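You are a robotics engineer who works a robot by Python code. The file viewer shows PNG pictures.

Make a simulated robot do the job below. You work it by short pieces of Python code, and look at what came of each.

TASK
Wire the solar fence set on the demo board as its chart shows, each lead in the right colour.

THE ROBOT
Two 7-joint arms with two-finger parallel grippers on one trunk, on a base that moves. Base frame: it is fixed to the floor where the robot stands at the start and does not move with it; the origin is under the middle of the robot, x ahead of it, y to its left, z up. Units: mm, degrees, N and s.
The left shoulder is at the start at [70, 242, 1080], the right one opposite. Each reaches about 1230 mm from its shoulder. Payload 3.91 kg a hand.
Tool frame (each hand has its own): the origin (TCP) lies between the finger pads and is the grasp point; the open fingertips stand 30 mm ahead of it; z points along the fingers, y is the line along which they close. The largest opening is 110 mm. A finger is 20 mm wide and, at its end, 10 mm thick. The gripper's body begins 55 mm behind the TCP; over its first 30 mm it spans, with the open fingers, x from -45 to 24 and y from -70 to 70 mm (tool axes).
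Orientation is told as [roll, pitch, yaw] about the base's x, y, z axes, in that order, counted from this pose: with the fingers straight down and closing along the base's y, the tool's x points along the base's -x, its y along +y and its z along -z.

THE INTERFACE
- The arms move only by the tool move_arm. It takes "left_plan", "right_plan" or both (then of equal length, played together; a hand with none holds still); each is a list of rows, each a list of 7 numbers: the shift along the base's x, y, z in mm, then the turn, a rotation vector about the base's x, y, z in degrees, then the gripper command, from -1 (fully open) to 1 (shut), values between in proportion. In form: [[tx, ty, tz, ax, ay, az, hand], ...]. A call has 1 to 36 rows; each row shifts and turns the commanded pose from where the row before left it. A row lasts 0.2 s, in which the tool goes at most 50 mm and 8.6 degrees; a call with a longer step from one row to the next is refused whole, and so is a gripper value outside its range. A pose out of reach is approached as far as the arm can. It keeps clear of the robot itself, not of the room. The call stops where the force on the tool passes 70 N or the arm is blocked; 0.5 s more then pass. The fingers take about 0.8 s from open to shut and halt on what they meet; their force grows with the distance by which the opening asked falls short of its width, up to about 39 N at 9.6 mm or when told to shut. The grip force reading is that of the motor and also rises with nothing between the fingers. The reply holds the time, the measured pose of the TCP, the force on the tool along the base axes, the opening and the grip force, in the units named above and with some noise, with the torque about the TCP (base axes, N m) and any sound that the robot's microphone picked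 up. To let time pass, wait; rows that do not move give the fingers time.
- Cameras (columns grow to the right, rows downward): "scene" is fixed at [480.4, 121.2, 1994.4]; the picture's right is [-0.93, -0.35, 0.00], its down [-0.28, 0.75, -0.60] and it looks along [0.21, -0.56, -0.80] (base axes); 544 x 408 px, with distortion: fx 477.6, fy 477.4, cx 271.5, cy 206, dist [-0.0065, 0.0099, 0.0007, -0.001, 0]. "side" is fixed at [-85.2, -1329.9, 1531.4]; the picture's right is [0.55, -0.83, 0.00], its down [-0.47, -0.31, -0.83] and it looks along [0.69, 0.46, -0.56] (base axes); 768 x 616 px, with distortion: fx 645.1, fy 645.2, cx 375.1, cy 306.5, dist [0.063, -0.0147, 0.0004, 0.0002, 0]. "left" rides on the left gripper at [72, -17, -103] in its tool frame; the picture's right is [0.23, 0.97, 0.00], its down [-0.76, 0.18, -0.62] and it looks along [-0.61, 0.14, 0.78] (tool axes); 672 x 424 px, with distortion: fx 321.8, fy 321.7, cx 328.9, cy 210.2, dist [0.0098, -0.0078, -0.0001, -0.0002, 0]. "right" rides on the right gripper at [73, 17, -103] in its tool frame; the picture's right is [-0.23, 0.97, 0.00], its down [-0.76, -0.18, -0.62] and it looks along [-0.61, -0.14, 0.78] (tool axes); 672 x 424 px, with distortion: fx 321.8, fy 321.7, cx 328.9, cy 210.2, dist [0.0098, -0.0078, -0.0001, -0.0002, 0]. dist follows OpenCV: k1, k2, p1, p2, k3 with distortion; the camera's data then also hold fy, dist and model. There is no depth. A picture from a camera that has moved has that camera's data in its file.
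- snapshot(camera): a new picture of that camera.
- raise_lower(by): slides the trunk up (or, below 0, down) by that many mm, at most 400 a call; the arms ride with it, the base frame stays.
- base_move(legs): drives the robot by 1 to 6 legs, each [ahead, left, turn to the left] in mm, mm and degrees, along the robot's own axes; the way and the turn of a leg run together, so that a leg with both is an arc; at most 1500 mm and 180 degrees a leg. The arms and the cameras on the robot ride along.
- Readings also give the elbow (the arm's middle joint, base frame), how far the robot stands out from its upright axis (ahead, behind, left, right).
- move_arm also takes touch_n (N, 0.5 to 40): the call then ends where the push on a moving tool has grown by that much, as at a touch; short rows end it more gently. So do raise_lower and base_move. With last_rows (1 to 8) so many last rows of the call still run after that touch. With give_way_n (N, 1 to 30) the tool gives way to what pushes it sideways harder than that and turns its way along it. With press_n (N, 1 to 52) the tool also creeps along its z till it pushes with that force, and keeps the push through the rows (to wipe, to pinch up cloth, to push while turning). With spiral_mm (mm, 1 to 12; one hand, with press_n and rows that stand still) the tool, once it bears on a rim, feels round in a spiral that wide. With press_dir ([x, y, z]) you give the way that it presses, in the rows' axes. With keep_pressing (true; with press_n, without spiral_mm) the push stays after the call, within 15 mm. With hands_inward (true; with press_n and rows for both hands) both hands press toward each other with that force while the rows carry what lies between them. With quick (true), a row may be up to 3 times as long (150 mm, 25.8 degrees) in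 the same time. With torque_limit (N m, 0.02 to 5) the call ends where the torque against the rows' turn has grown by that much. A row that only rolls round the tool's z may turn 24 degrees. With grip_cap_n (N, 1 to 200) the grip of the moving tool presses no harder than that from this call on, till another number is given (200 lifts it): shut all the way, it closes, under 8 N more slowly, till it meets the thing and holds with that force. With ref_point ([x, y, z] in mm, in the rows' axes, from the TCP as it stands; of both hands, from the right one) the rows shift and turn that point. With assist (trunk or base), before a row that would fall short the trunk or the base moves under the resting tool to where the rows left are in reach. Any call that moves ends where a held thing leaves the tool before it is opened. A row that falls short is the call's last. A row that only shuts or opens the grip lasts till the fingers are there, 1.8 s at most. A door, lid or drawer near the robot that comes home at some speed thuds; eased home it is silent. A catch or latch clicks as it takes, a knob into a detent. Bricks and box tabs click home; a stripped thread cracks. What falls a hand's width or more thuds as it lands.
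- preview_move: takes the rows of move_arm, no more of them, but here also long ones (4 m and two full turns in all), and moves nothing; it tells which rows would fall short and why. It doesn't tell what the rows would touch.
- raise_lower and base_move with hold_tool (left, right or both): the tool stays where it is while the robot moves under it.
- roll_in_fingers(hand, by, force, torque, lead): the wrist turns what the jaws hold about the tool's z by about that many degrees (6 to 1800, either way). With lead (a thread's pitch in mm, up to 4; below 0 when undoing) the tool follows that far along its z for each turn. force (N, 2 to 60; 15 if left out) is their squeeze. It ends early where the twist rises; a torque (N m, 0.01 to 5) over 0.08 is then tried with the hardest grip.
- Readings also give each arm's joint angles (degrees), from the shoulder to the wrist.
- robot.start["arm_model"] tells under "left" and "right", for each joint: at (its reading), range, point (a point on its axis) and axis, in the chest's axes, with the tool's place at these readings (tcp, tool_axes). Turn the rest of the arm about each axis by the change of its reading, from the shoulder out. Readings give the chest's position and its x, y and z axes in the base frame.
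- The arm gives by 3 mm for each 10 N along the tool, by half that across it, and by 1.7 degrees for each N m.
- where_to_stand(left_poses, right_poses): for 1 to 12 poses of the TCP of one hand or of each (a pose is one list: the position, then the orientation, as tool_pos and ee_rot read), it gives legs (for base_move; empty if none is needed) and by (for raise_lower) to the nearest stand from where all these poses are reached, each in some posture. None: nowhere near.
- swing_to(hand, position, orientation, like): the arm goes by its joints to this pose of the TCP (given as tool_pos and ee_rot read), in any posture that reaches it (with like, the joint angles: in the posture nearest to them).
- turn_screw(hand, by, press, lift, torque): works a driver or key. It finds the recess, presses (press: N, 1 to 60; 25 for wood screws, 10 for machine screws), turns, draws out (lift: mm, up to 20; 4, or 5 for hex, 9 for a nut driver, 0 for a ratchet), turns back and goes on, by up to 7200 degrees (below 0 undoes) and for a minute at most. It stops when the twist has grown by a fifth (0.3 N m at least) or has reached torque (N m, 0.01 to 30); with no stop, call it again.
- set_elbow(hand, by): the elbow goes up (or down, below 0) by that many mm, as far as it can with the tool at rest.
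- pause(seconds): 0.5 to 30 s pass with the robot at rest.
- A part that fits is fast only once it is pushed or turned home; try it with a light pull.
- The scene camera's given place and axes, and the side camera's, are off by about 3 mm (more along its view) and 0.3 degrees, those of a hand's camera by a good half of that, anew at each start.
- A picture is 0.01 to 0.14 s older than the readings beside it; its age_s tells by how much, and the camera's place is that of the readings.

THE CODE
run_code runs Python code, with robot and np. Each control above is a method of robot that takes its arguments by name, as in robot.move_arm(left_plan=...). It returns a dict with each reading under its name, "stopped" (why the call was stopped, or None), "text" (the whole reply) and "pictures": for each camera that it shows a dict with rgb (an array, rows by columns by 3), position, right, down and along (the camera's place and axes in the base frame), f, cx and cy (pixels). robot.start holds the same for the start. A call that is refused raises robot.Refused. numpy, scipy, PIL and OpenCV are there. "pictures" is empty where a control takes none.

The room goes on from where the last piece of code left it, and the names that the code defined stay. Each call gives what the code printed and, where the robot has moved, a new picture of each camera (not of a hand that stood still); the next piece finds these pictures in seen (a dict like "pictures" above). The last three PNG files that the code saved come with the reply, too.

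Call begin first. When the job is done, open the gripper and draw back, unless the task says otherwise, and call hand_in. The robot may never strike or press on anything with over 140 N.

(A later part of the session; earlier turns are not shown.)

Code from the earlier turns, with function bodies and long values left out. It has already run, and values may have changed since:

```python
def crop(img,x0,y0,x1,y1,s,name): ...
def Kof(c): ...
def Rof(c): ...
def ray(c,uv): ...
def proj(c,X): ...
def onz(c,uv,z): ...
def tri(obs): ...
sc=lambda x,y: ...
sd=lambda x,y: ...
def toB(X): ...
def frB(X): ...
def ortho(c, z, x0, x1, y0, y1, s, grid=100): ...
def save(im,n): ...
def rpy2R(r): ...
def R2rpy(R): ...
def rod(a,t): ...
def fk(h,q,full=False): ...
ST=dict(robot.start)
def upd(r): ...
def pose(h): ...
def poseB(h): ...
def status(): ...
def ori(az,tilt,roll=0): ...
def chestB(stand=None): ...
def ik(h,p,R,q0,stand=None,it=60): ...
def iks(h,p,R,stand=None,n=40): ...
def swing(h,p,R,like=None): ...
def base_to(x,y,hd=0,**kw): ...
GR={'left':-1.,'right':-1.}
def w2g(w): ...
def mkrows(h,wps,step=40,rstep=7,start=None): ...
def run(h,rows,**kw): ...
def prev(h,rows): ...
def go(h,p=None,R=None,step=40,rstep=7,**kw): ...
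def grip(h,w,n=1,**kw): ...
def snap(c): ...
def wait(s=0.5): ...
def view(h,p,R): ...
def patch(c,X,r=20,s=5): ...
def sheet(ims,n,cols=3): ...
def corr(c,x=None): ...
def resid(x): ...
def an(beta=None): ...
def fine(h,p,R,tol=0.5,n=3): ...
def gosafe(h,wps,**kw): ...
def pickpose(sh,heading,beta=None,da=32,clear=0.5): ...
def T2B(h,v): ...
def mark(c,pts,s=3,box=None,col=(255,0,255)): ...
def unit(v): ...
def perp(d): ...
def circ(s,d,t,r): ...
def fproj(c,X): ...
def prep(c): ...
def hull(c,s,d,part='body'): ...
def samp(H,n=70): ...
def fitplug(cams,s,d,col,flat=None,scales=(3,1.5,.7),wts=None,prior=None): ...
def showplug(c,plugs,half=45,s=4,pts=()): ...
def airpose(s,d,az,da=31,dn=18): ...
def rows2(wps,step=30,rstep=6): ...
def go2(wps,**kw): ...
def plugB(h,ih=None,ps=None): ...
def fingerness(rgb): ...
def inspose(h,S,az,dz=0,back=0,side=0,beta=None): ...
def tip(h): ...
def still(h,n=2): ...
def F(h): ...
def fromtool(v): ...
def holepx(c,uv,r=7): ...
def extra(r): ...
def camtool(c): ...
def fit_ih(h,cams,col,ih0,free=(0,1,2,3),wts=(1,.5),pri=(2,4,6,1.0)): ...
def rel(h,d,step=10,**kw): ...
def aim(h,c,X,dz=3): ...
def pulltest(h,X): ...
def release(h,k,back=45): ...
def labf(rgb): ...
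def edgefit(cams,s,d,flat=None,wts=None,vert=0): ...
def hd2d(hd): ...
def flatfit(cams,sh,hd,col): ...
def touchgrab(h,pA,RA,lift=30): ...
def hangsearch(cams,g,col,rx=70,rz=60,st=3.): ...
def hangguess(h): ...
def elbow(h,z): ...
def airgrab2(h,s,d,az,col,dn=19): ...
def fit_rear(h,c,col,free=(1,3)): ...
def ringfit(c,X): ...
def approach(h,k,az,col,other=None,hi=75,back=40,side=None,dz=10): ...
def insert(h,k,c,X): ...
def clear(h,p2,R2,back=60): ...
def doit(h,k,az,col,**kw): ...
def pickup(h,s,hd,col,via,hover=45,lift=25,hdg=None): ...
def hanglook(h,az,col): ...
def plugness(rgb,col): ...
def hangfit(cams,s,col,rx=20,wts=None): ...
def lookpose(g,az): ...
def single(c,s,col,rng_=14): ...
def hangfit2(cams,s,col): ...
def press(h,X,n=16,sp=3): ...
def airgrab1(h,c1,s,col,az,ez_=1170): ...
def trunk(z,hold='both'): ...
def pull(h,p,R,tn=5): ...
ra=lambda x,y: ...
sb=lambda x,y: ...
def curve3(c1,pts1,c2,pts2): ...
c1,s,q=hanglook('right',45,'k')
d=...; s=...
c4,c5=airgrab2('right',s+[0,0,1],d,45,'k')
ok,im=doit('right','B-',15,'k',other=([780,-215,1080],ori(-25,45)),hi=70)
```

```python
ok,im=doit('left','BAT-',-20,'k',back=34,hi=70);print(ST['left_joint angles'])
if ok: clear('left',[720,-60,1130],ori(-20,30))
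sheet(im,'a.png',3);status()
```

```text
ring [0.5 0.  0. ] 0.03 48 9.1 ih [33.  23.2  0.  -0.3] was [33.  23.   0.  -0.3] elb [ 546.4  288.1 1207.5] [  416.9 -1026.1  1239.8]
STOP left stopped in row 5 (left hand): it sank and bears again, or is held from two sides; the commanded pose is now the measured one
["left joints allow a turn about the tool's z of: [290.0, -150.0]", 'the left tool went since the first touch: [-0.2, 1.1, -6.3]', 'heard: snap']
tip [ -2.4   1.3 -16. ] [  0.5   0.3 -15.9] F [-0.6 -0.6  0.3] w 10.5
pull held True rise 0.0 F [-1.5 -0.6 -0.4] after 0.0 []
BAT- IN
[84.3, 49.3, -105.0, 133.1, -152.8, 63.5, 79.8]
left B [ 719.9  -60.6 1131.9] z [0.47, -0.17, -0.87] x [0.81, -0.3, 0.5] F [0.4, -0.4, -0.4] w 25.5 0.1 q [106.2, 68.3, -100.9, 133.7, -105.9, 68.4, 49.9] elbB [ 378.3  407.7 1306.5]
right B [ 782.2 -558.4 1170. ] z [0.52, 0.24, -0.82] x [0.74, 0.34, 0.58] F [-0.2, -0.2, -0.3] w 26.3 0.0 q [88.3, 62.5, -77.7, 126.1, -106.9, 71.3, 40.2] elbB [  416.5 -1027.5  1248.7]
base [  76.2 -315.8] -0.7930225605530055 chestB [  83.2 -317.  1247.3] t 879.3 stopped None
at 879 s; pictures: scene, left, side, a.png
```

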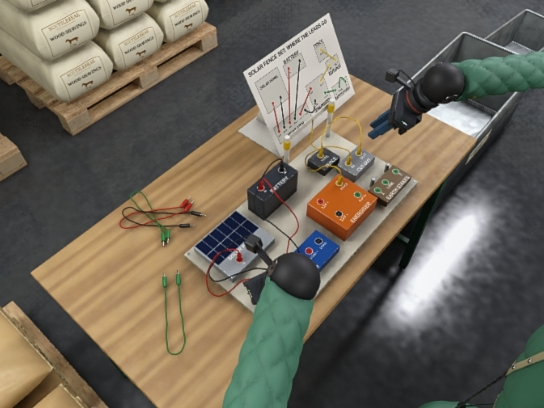

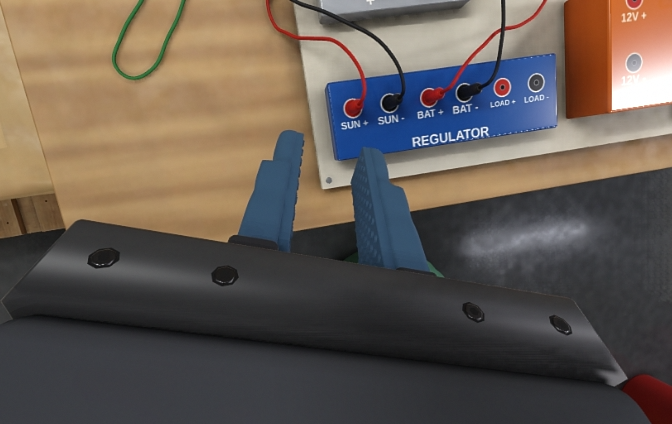

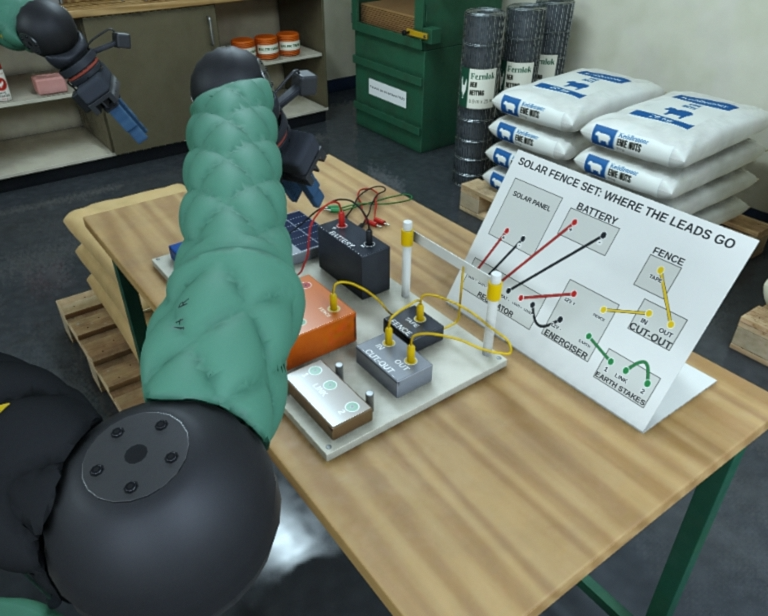

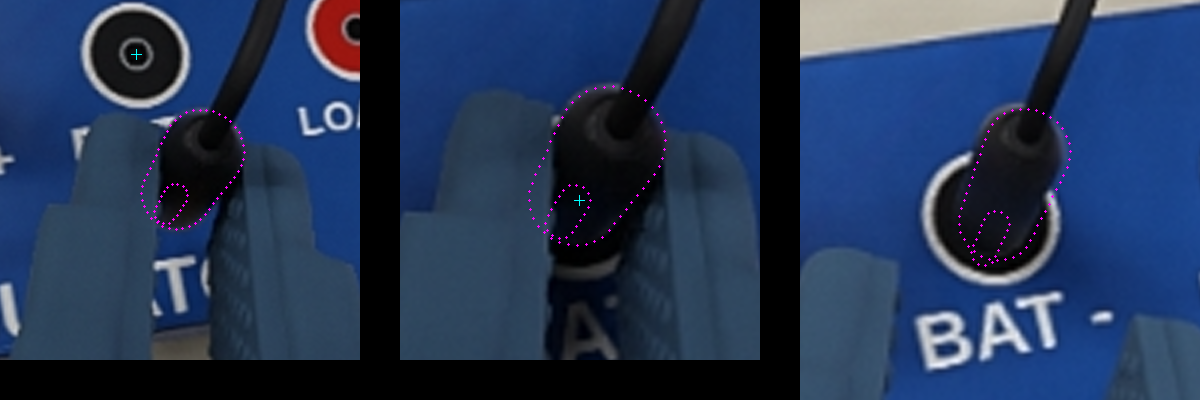

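```python
go2([{'left':([760,-40,1200],ori(-25,25)),'right':([660,-600,1200],ori(25,30))}])
trunk(1330,None)
base_to(300,-120)
grip('left',110)
gosafe('left',[([1170,-110,1020],ori(-20,32))]);wait(.8);cA=snap('left')
gosafe('left',[([1235,-30,990],ori(-80,32))]);wait(.8);cB=snap('left');status()
save(ortho(corr(cA),856,1080,1340,-260,20,3.5,50),'a.png');save(ortho(corr(cB),856,1080,1340,-260,20,3.5,50),'b.png')
```

```text
left B [1234.7  -28.5  987.6] z [0.09, -0.53, -0.85] x [0.15, -0.83, 0.53] F [0.1, 0.1, 0.0] w 109.7 0.1 q [79.9, 35.0, -93.6, 77.4, -73.6, 53.8, -45.1] elbB [ 829.3  387.5 1258.6]
right B [ 881.4 -409.5 1273. ] z [0.45, 0.21, -0.87] x [0.79, 0.36, 0.5] F [0.4, 0.2, 0.1] w 26.3 0.1 q [87.9, 72.8, -72.6, 138.4, -98.9, 77.7, 41.2] elbB [ 545.4 -876.3 1341. ]
base [ 294.4 -122.3] -1.193022560553004 chestB [ 308.2 -126.8 1339.1] t 894.0 stopped None
at 894 s; pictures: scene, right, left, side, a.png, b.png
```

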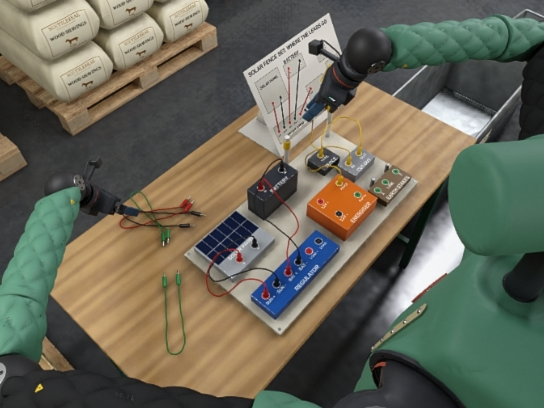

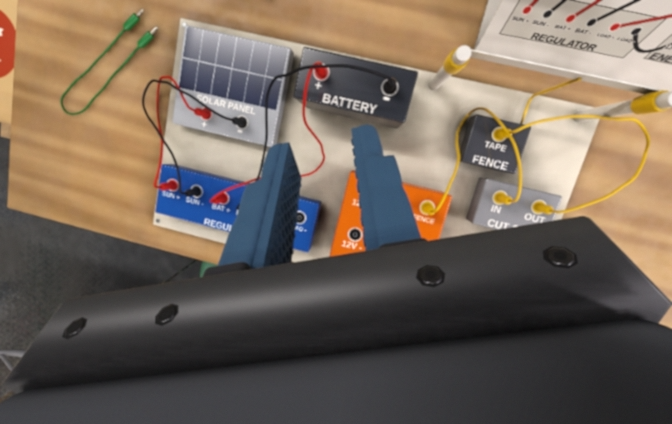

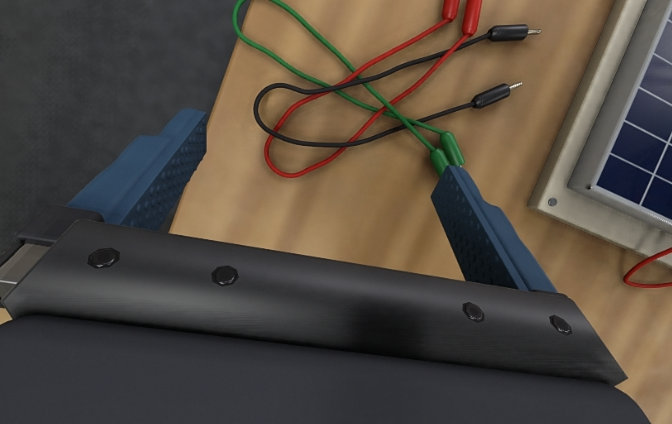

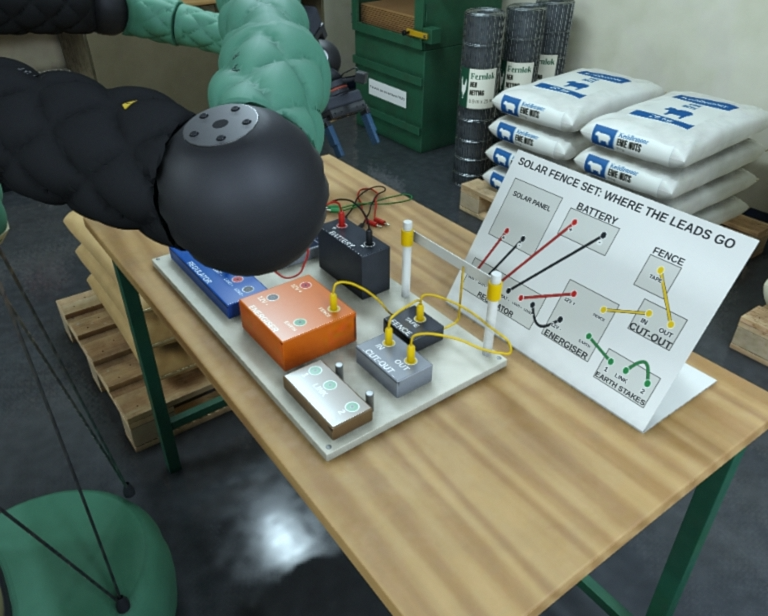

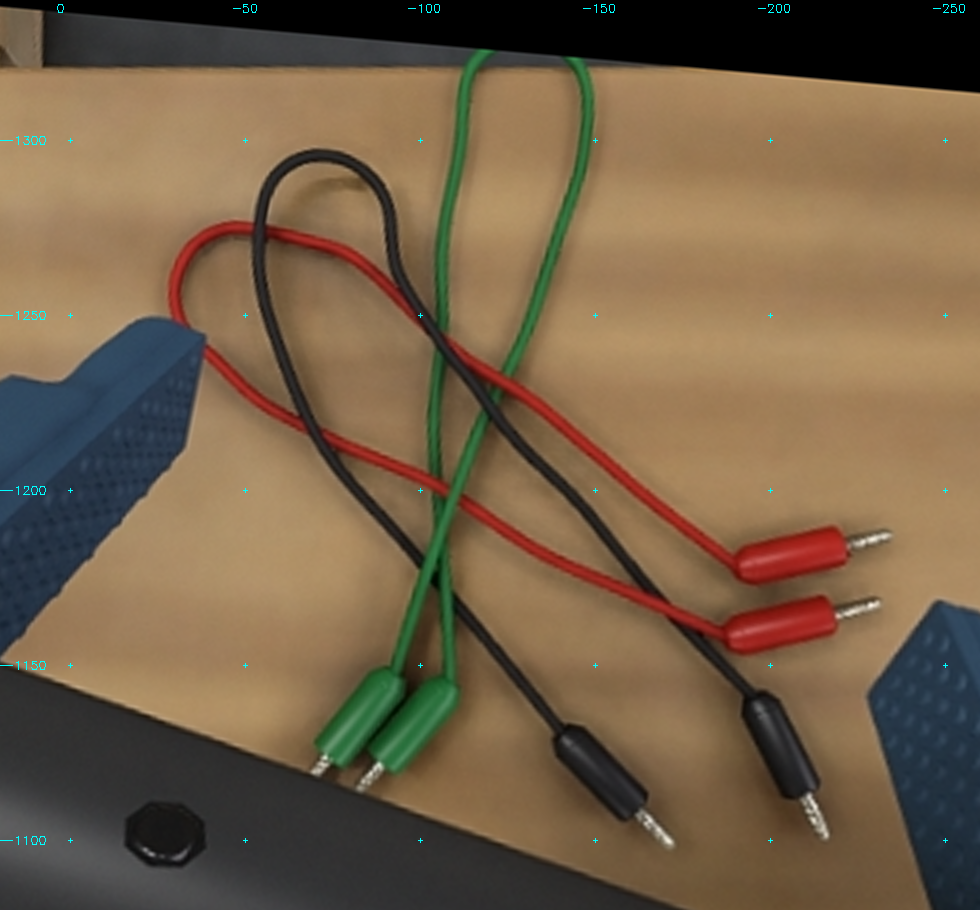

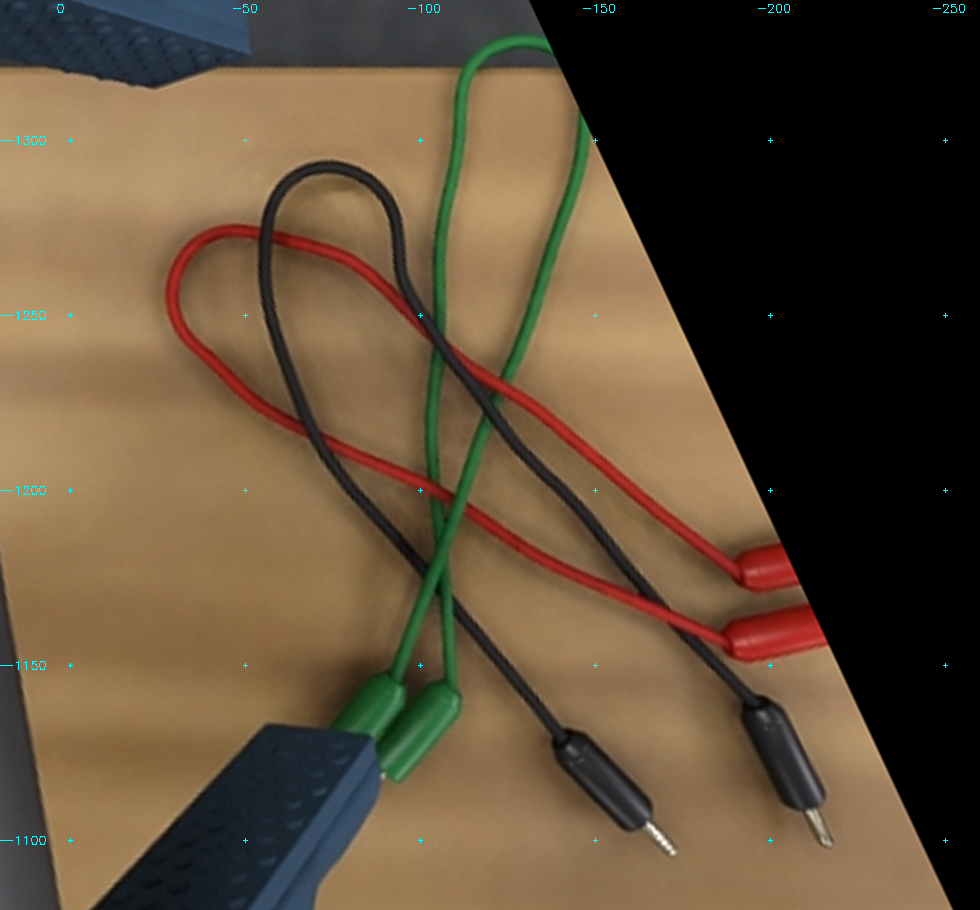

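```python
oa=lambda x,y:np.array([1340-y/3.5,20-x/3.5,856.])
X,e=tri([(corr(cA),proj(corr(cA),frB(oa(322,156)))[0]),(corr(cB),proj(corr(cB),frB(oa(329,167)))[0])]);X=toB(X);print(X,e)
grip('left',16);R=ori(-90,0);pg=np.array([X[0],X[1],885.])
gosafe('left',[(pg+[0,0,45],R)],step=20);wait();c0=snap('left')
gosafe('left',[(pg+[0,0,12],R)],step=10);r=run('left',[[0,0,-1.5,0,0,0,GR['left']]]*8,touch_n=2.5);wait();c1=snap('left');print(poseB('left')[0])
sheet([mark(c0,[X],3,(220,40,450,240)),mark(c1,[X],3,(220,40,450,240))],'a.png',2)
```

```text
[1291.   -72.6  866.5] [0.5023197136051856, 0.5023197136051576]
[1291.5  -72.1  883.6]
at 901 s; pictures: scene, left, side, a.png
```

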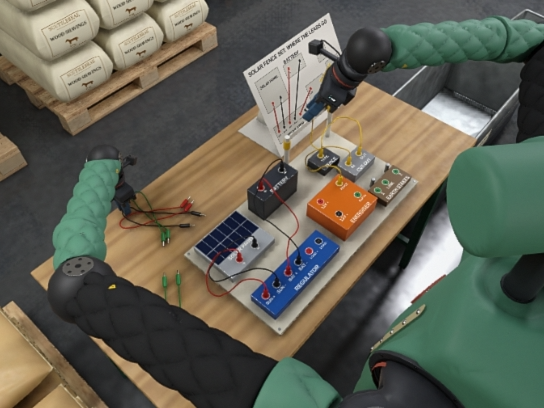

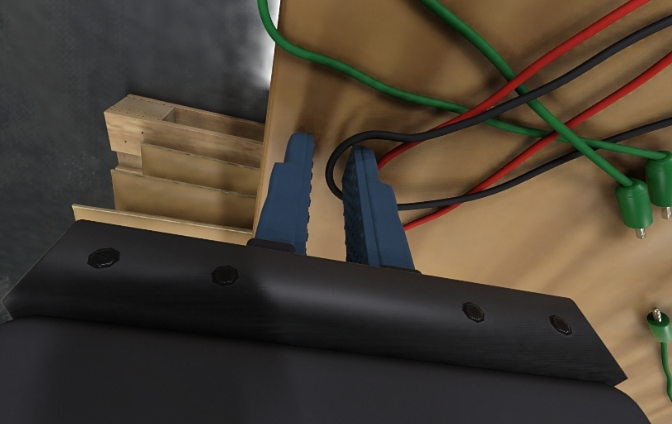

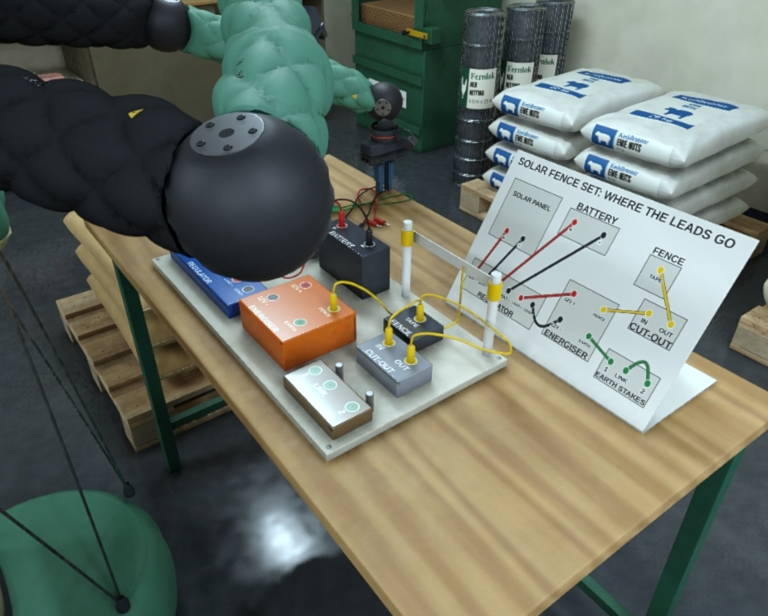

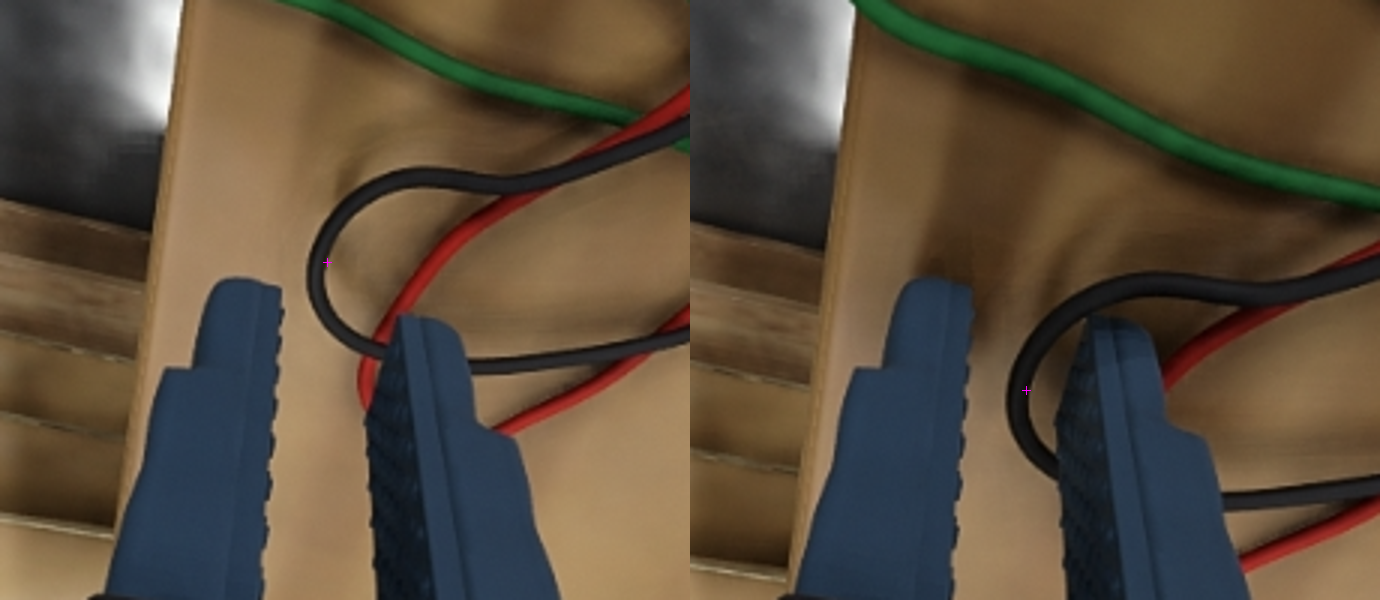

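```python
for w in (10,6,2): grip('left',w)
wait();print(ST['left_grip_width'],ST['left_grasp_force'])
gosafe('right',[([1000,-270,1200],ori(45,35)),([1100,-200,1080],ori(50,40))],step=30)
grip('right',110)
ims=[]
for p in ([1280,-55,950],[1265,-30,1010]):
    ok=pull('left',p,ori(-90,0),4);wait();ims.append(mark(snap('right'),[],2,(150,0,520,240)))
    if not ok: break
sheet(ims,'a.png',2);status()
```

```text
2.2 39.4
[] [ 0.1  0.3 -0.7]
[] [ 0.6 -0.2 -0.1]
left B [1264.   -31.8 1009.3] z [0.0, -0.0, -1.0] x [0.0, -1.0, 0.0] F [0.3, -0.6, 0.1] w 2.2 38.8 q [90.9, 23.5, -105.7, 69.0, -84.0, 75.4, -44.3] elbB [ 880.4  289.9 1326.2]
right B [1098.9 -202.  1082.2] z [0.41, 0.49, -0.77] x [0.49, 0.59, 0.64] F [0.0, 0.5, -0.1] w 109.8 0.1 q [74.4, 44.2, -80.6, 110.3, -112.8, 53.6, 17.4] elbB [ 754.6 -728.6 1223.5]
base [ 294.4 -122.3] -1.193022560553004 chestB [ 310.2 -125.7 1328.6] t 917.1 stopped None
at 917 s; pictures: scene, right, left, side, a.png
```

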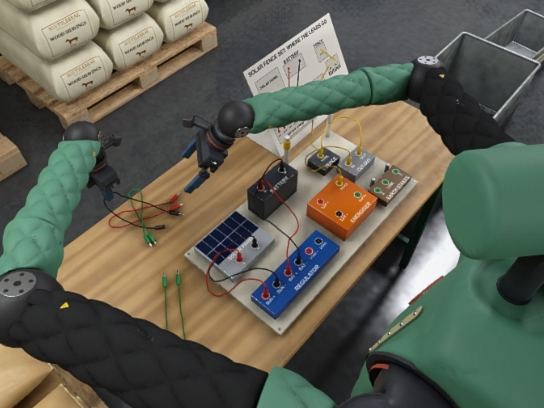

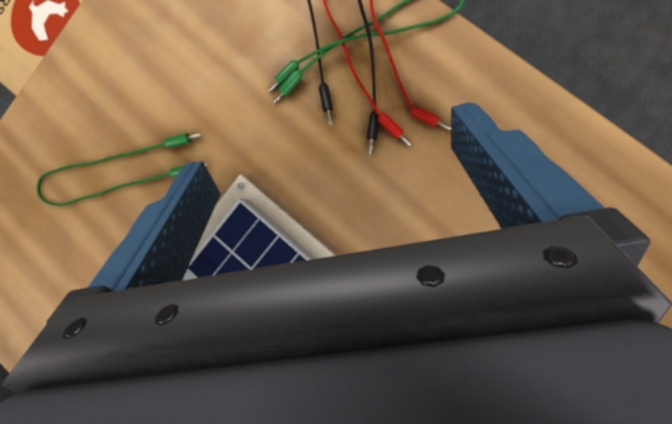

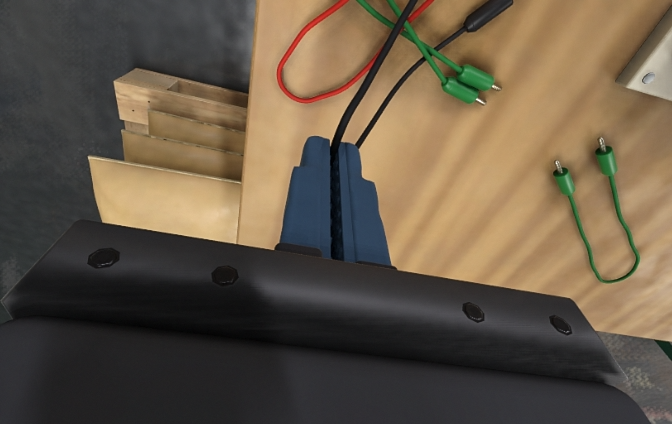

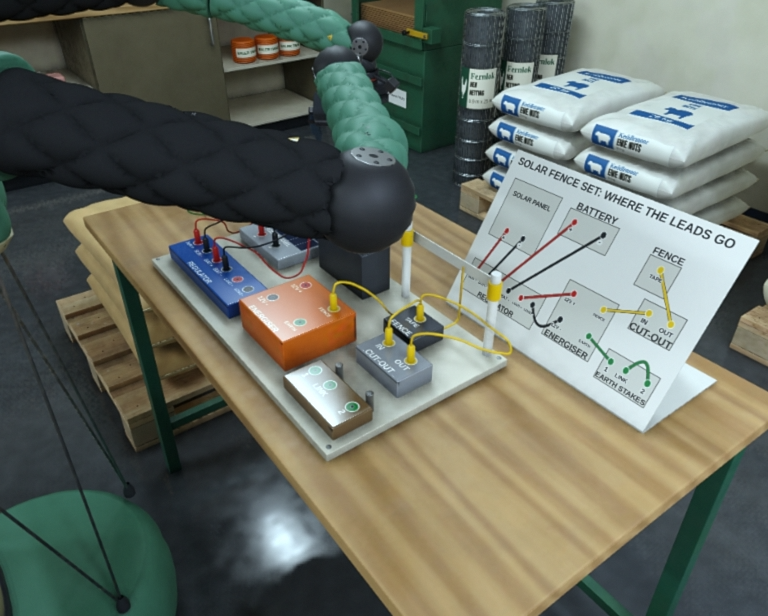

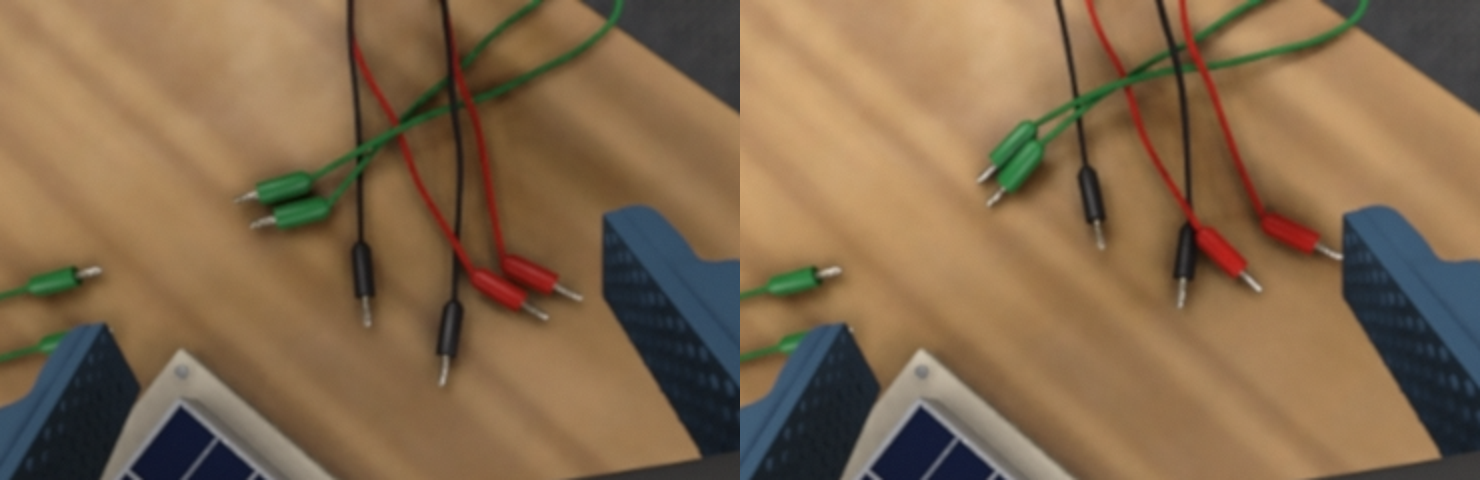

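```python
gosafe('right',[([1130,-190,1060],ori(50,45))],step=20)
ims=[]
for p in ([1245,-35,1060],[1230,-45,1100],[1225,-50,1140],[1225,-50,1180]):
    ok=pull('left',p,ori(-90,0),4);wait();ims.append(mark(snap('right'),[],2,(150,0,520,240)))
    if not ok: break
sheet(ims,'a.png',2)
```

```text
[] [ 0.5 -0.2 -0.2]
[] [ 0.  -1.2 -0.3]
[] [-0.1  0.1 -0.4]
[] [-0.3 -1.4 -0.1]
at 932 s; pictures: scene, right, left, side, a.png
```

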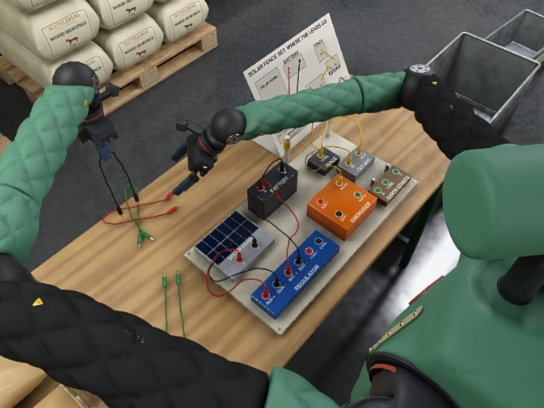

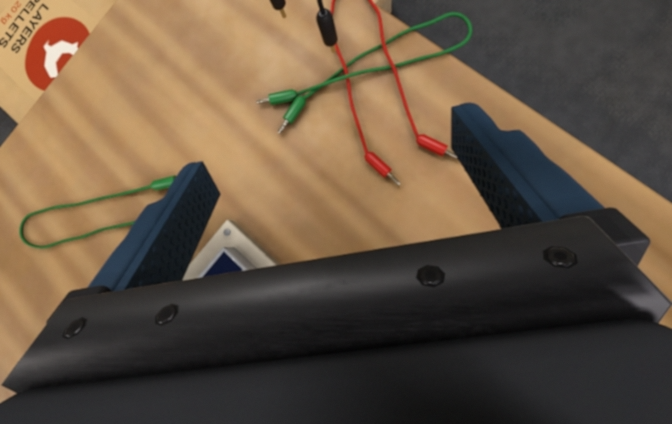

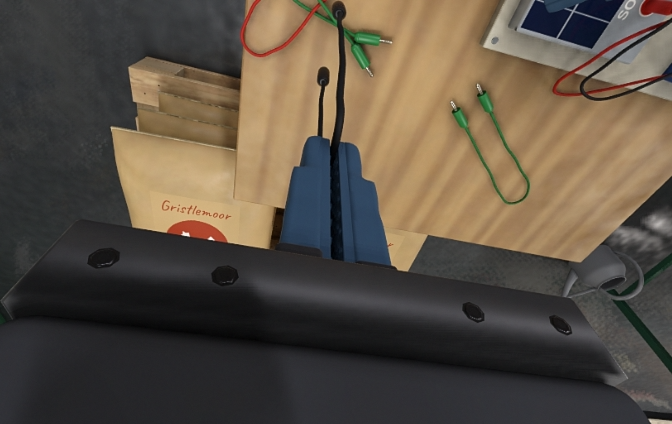

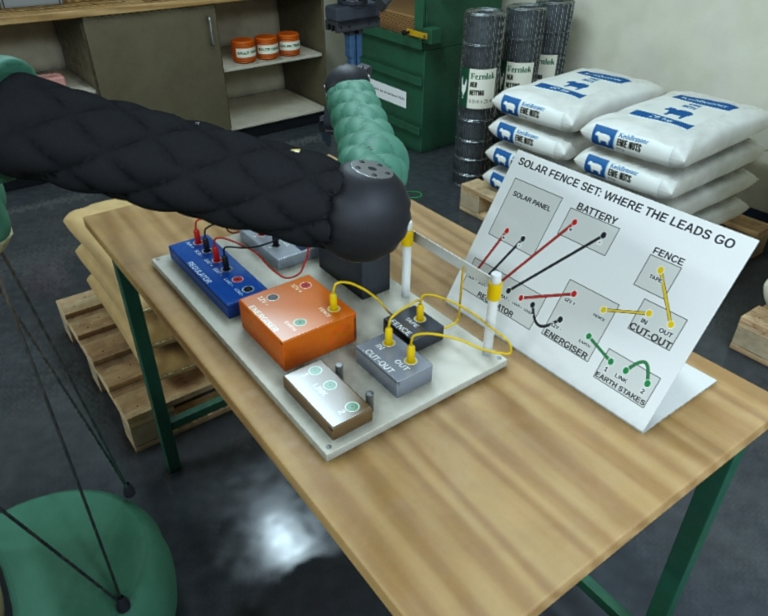

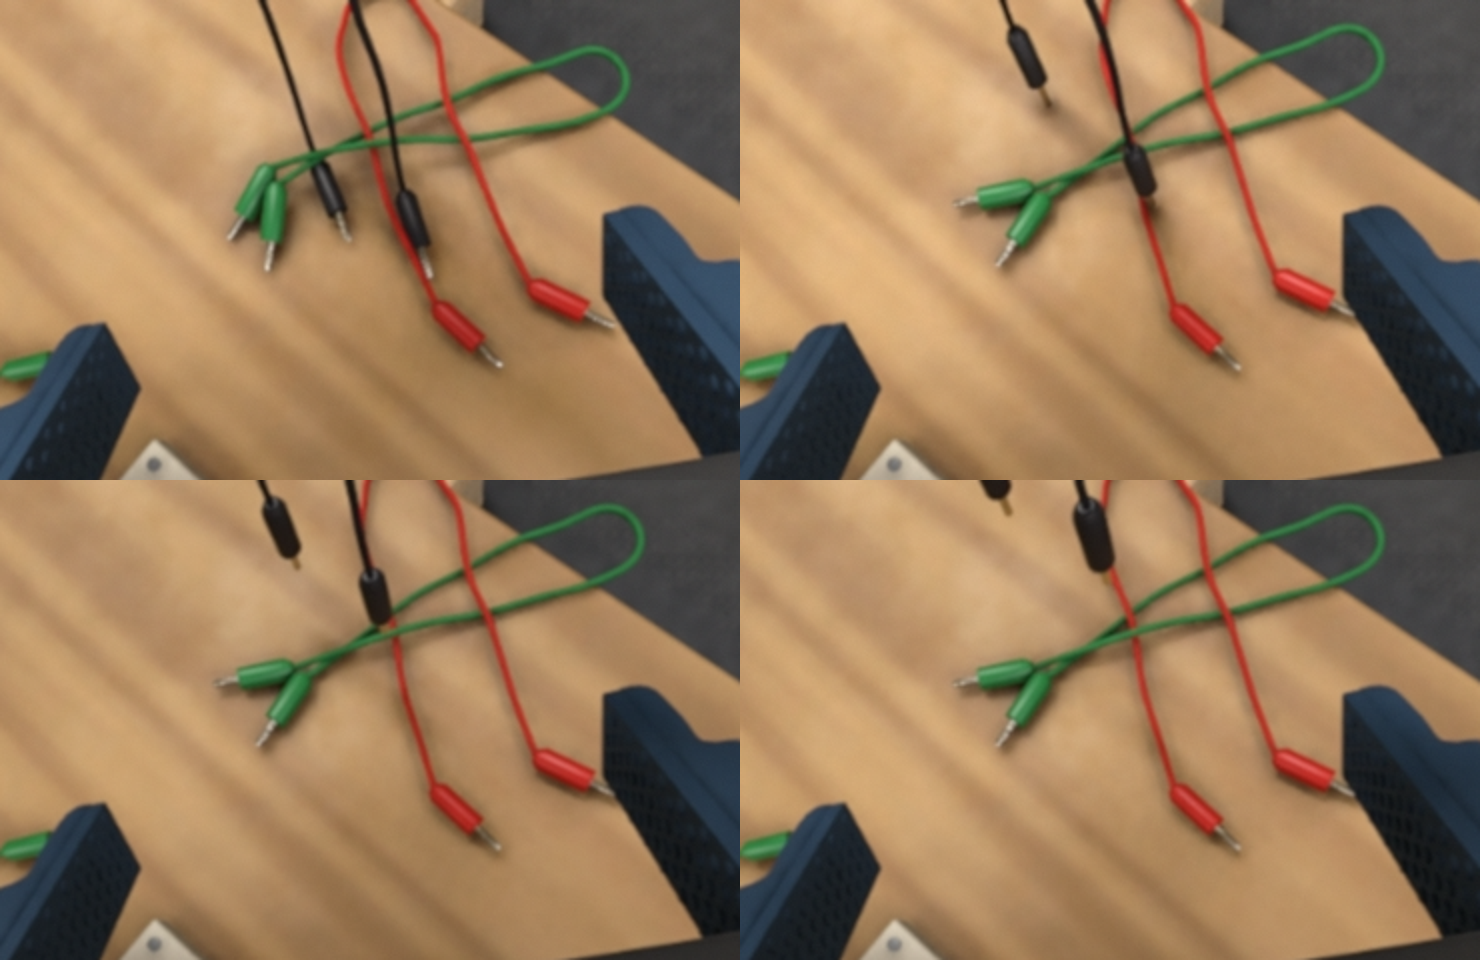

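```python
gosafe('right',[([1060,-260,1130],ori(45,35))],step=25)
R=ori(-90,0)
gosafe('left',[([1030,125,1160],R)],step=12);wait(1.5)
gosafe('left',[([1040,125,1105],R),([1090,125,1050],R),([1170,125,970],R),([1235,125,890],R)],step=8);wait()
print(F('left'))
for w in (6,14): grip('left',w)
wait();rel('left',[0,0,50],8);wait()
gosafe('left',[([1100,125,1040],ori(-40,25))],step=25);grip('left',110);wait(.6);status()
cK=snap('left');save(ortho(corr(cK),856,950,1280,-40,240,3,50),'a.png')
```

```text
[0.5 0.9 0.8]
left B [1101.1  127.5 1039.6] z [0.33, -0.27, -0.9] x [0.69, -0.58, 0.43] F [-0.1, 0.2, 0.4] w 109.3 0.2 q [92.8, 56.7, -105.5, 108.3, -99.7, 52.3, 15.6] elbB [ 703.   542.6 1331.9]
right B [1059.  -257.9 1130.1] z [0.41, 0.4, -0.82] x [0.58, 0.58, 0.57] F [0.8, -0.1, 0.9] w 109.8 0.0 q [78.2, 50.4, -79.6, 116.6, -109.5, 61.7, 22.3] elbB [ 720.1 -767.8 1258.3]
base [ 294.4 -122.3] -1.193022560553004 chestB [ 307.3 -123.5 1326. ] t 960.1 stopped None
at 960 s; pictures: scene, right, left, side, a.png
```

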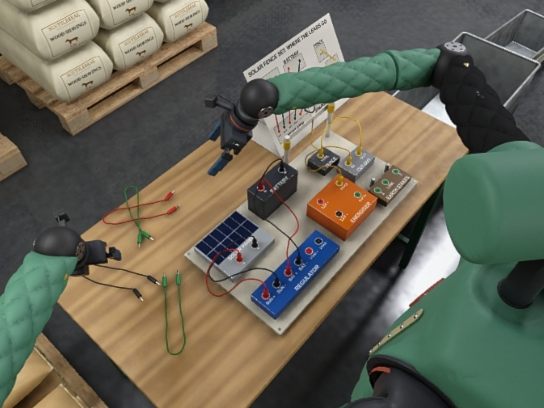

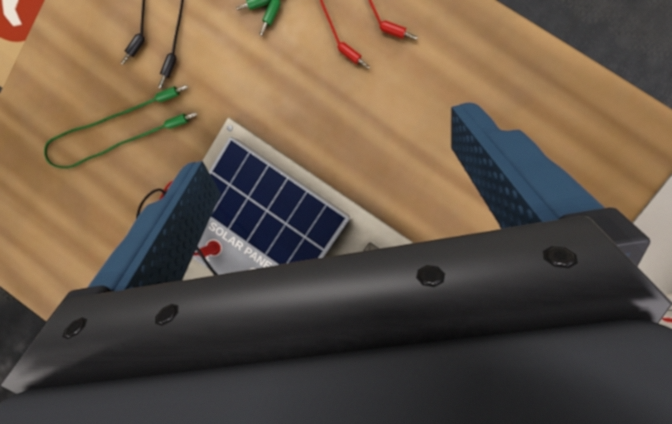

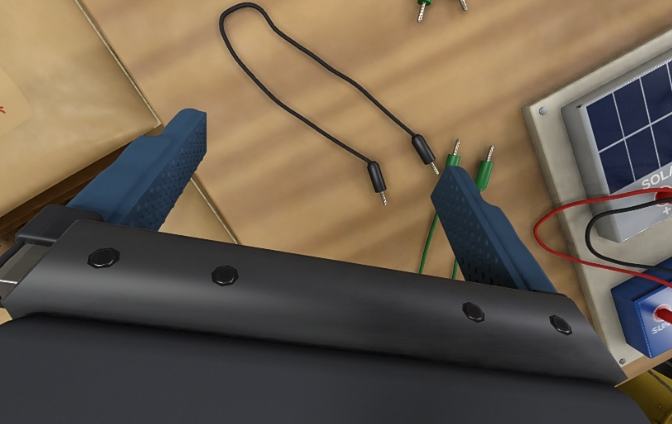

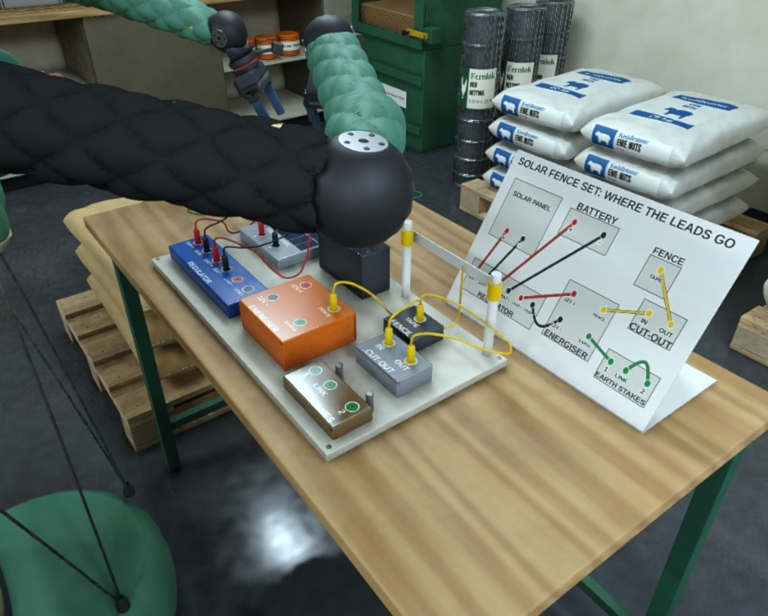

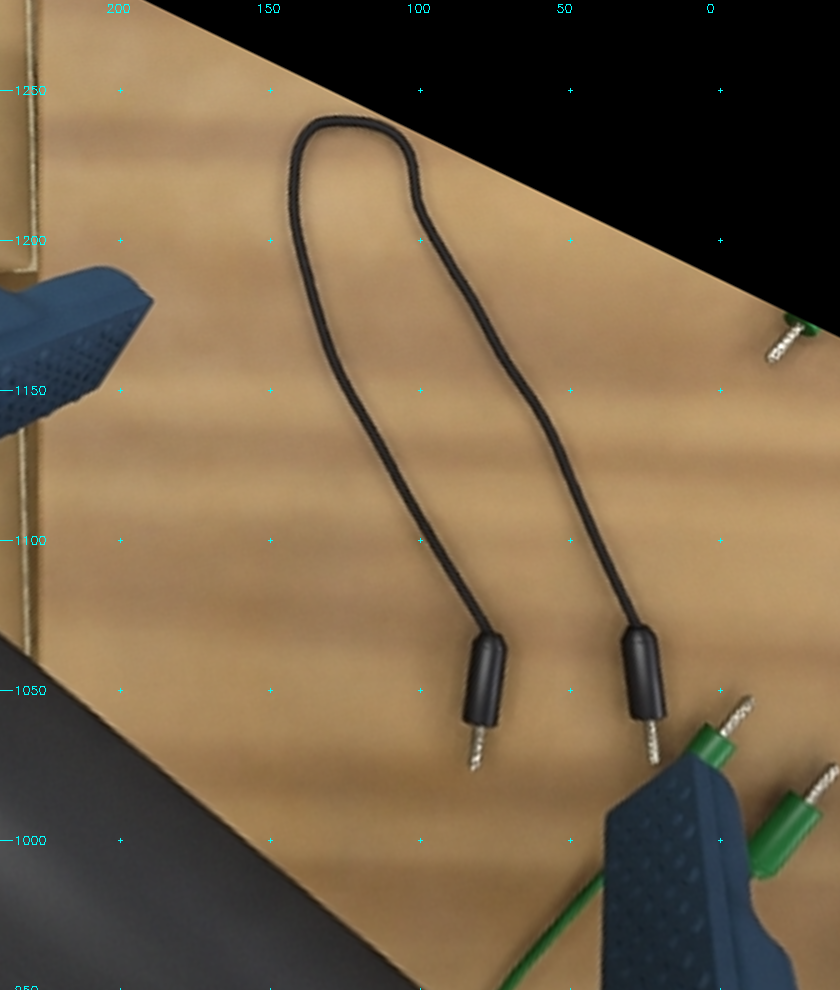

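```python
gosafe('right',[([900,-450,1220],ori(30,35))],step=30)
gosafe('left',[([1170,-100,1040],ori(0,25))],step=30);wait(.8)
cR=snap('left');save(ortho(corr(cR),856,1090,1370,-260,40,3,50),'a.png');status()
```

```text
left B [1168.2 -101.5 1041. ] z [0.42, 0.0, -0.91] x [0.91, -0.0, 0.42] F [-0.5, 0.3, 0.3] w 109.3 0.1 q [90.6, 29.0, -103.1, 96.2, -116.0, 69.2, 75.4] elbB [ 865.4  336.1 1329.9]
right B [ 900.9 -451.5 1221.2] z [0.5, 0.29, -0.82] x [0.71, 0.41, 0.58] F [-0.2, -0.6, -0.3] w 109.8 0.1 q [78.5, 78.8, -70.8, 136.3, -102.5, 65.7, 28.8] elbB [ 489.6 -892.7 1318.1]
base [ 294.4 -122.3] -1.193022560553004 chestB [ 307.  -127.8 1332. ] t 965.4 stopped None
at 965 s; pictures: scene, right, left, side, a.png
```

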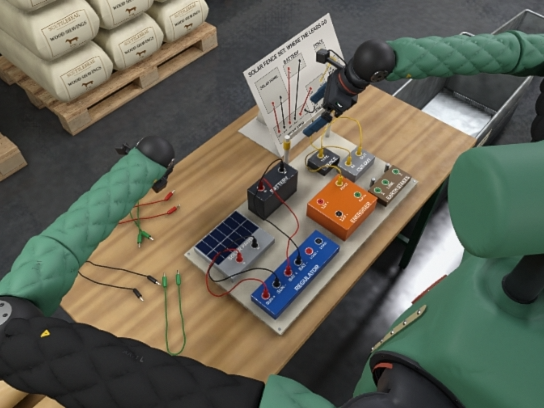

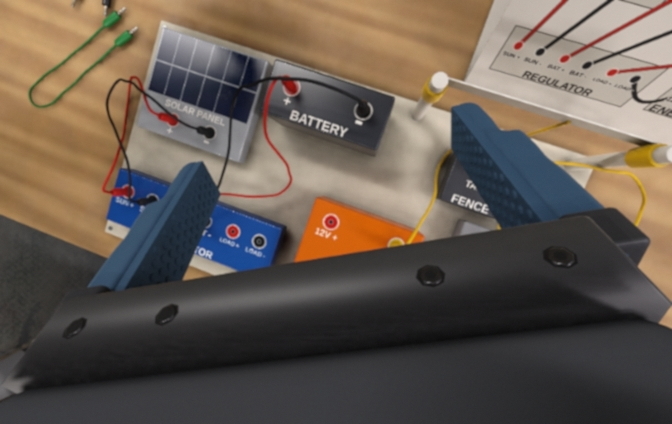

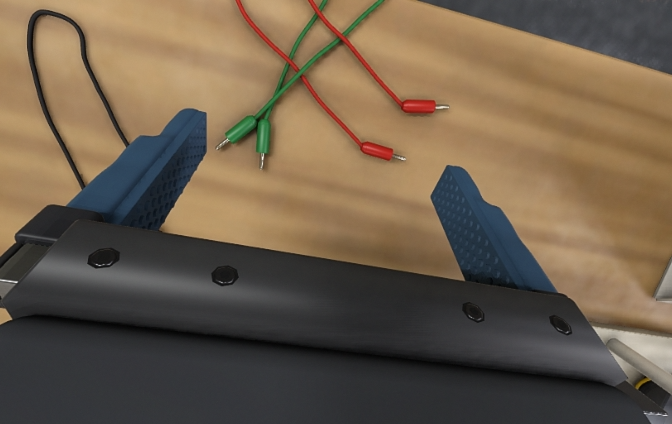

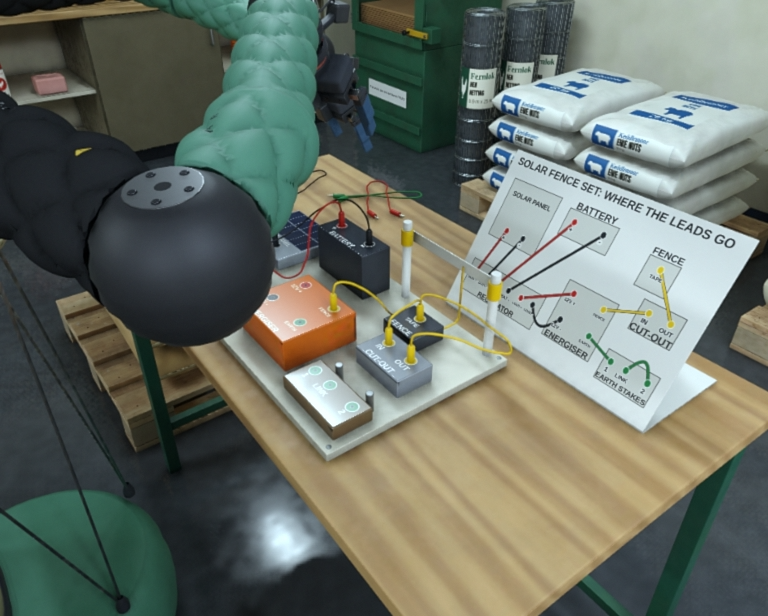

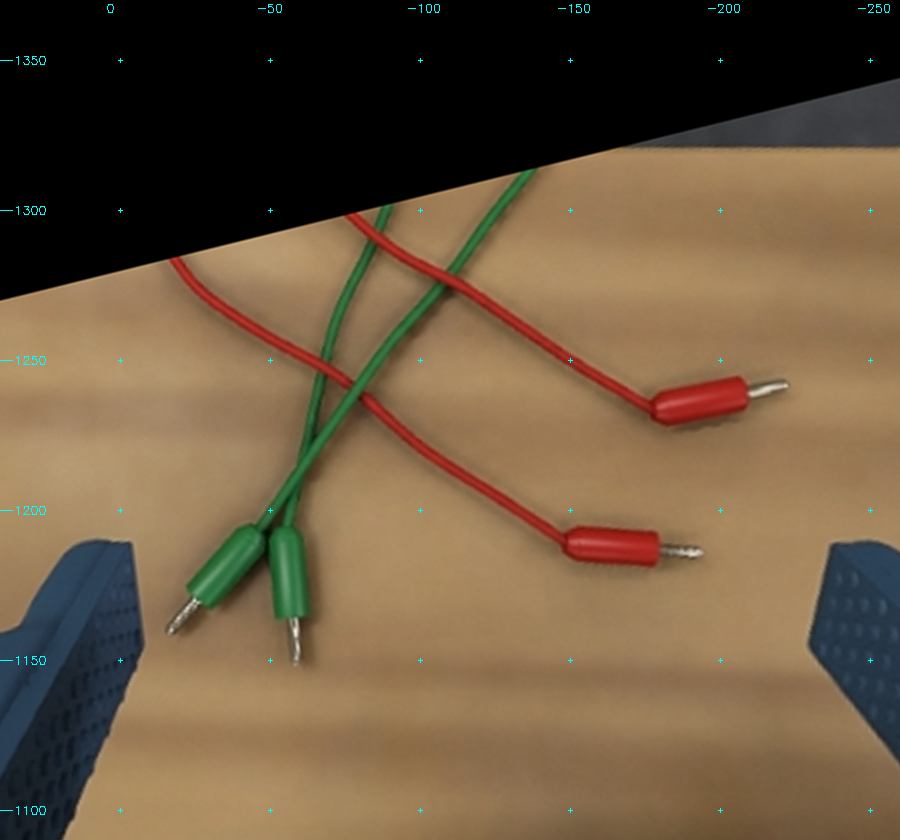

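```python
s,hd,q=flatfit([cR],[1239.5,-209],-79,'r');print(s,hd,q)
pA,RA=pickpose(s,hd,da=33.5)
via=[([1200,-130,1040],ori(50,-10)),(pA+[0,10,110],ori(hd+180,-35))]
t=prev('left',mkrows('left',via+[(pA,RA)]));print(t)
for m,q,e in iks('left',pA,RA,n=25)[:8]:print(round(m),q.round(),e.round())
```

```text
[1238.9 -206.9  855.9] -79.29950236392786 0.6816326379776001
every row is in reach
47 [ 73.  24. -97.  70. 116. -37. -52.] [ 872.  293. 1173.]
47 [ 65.  24. -83.  70. 103. -44. -49.] [ 851.  293. 1117.]
42 [  76.   24. -102.   70.  122.  -34.  -55.] [ 879.  290. 1193.]
40 [  51.   19.  -55.   70. -100.   60.  132.] [ 802.  251. 1010.]
40 [ 54.  20. -61.  70. -95.  56. 132.] [ 814.  267. 1034.]
38 [ 46.  15. -45.  70.  72. -66. -50.] [783. 221. 976.]
30 [  40.    7.  -29.   70. -120.   75.  126.] [756. 159. 934.]
30 [  81.   22. -112.   70.  134.  -30.  -61.] [ 891.  278. 1233.]
at 965 s; pictures: scene, side
```

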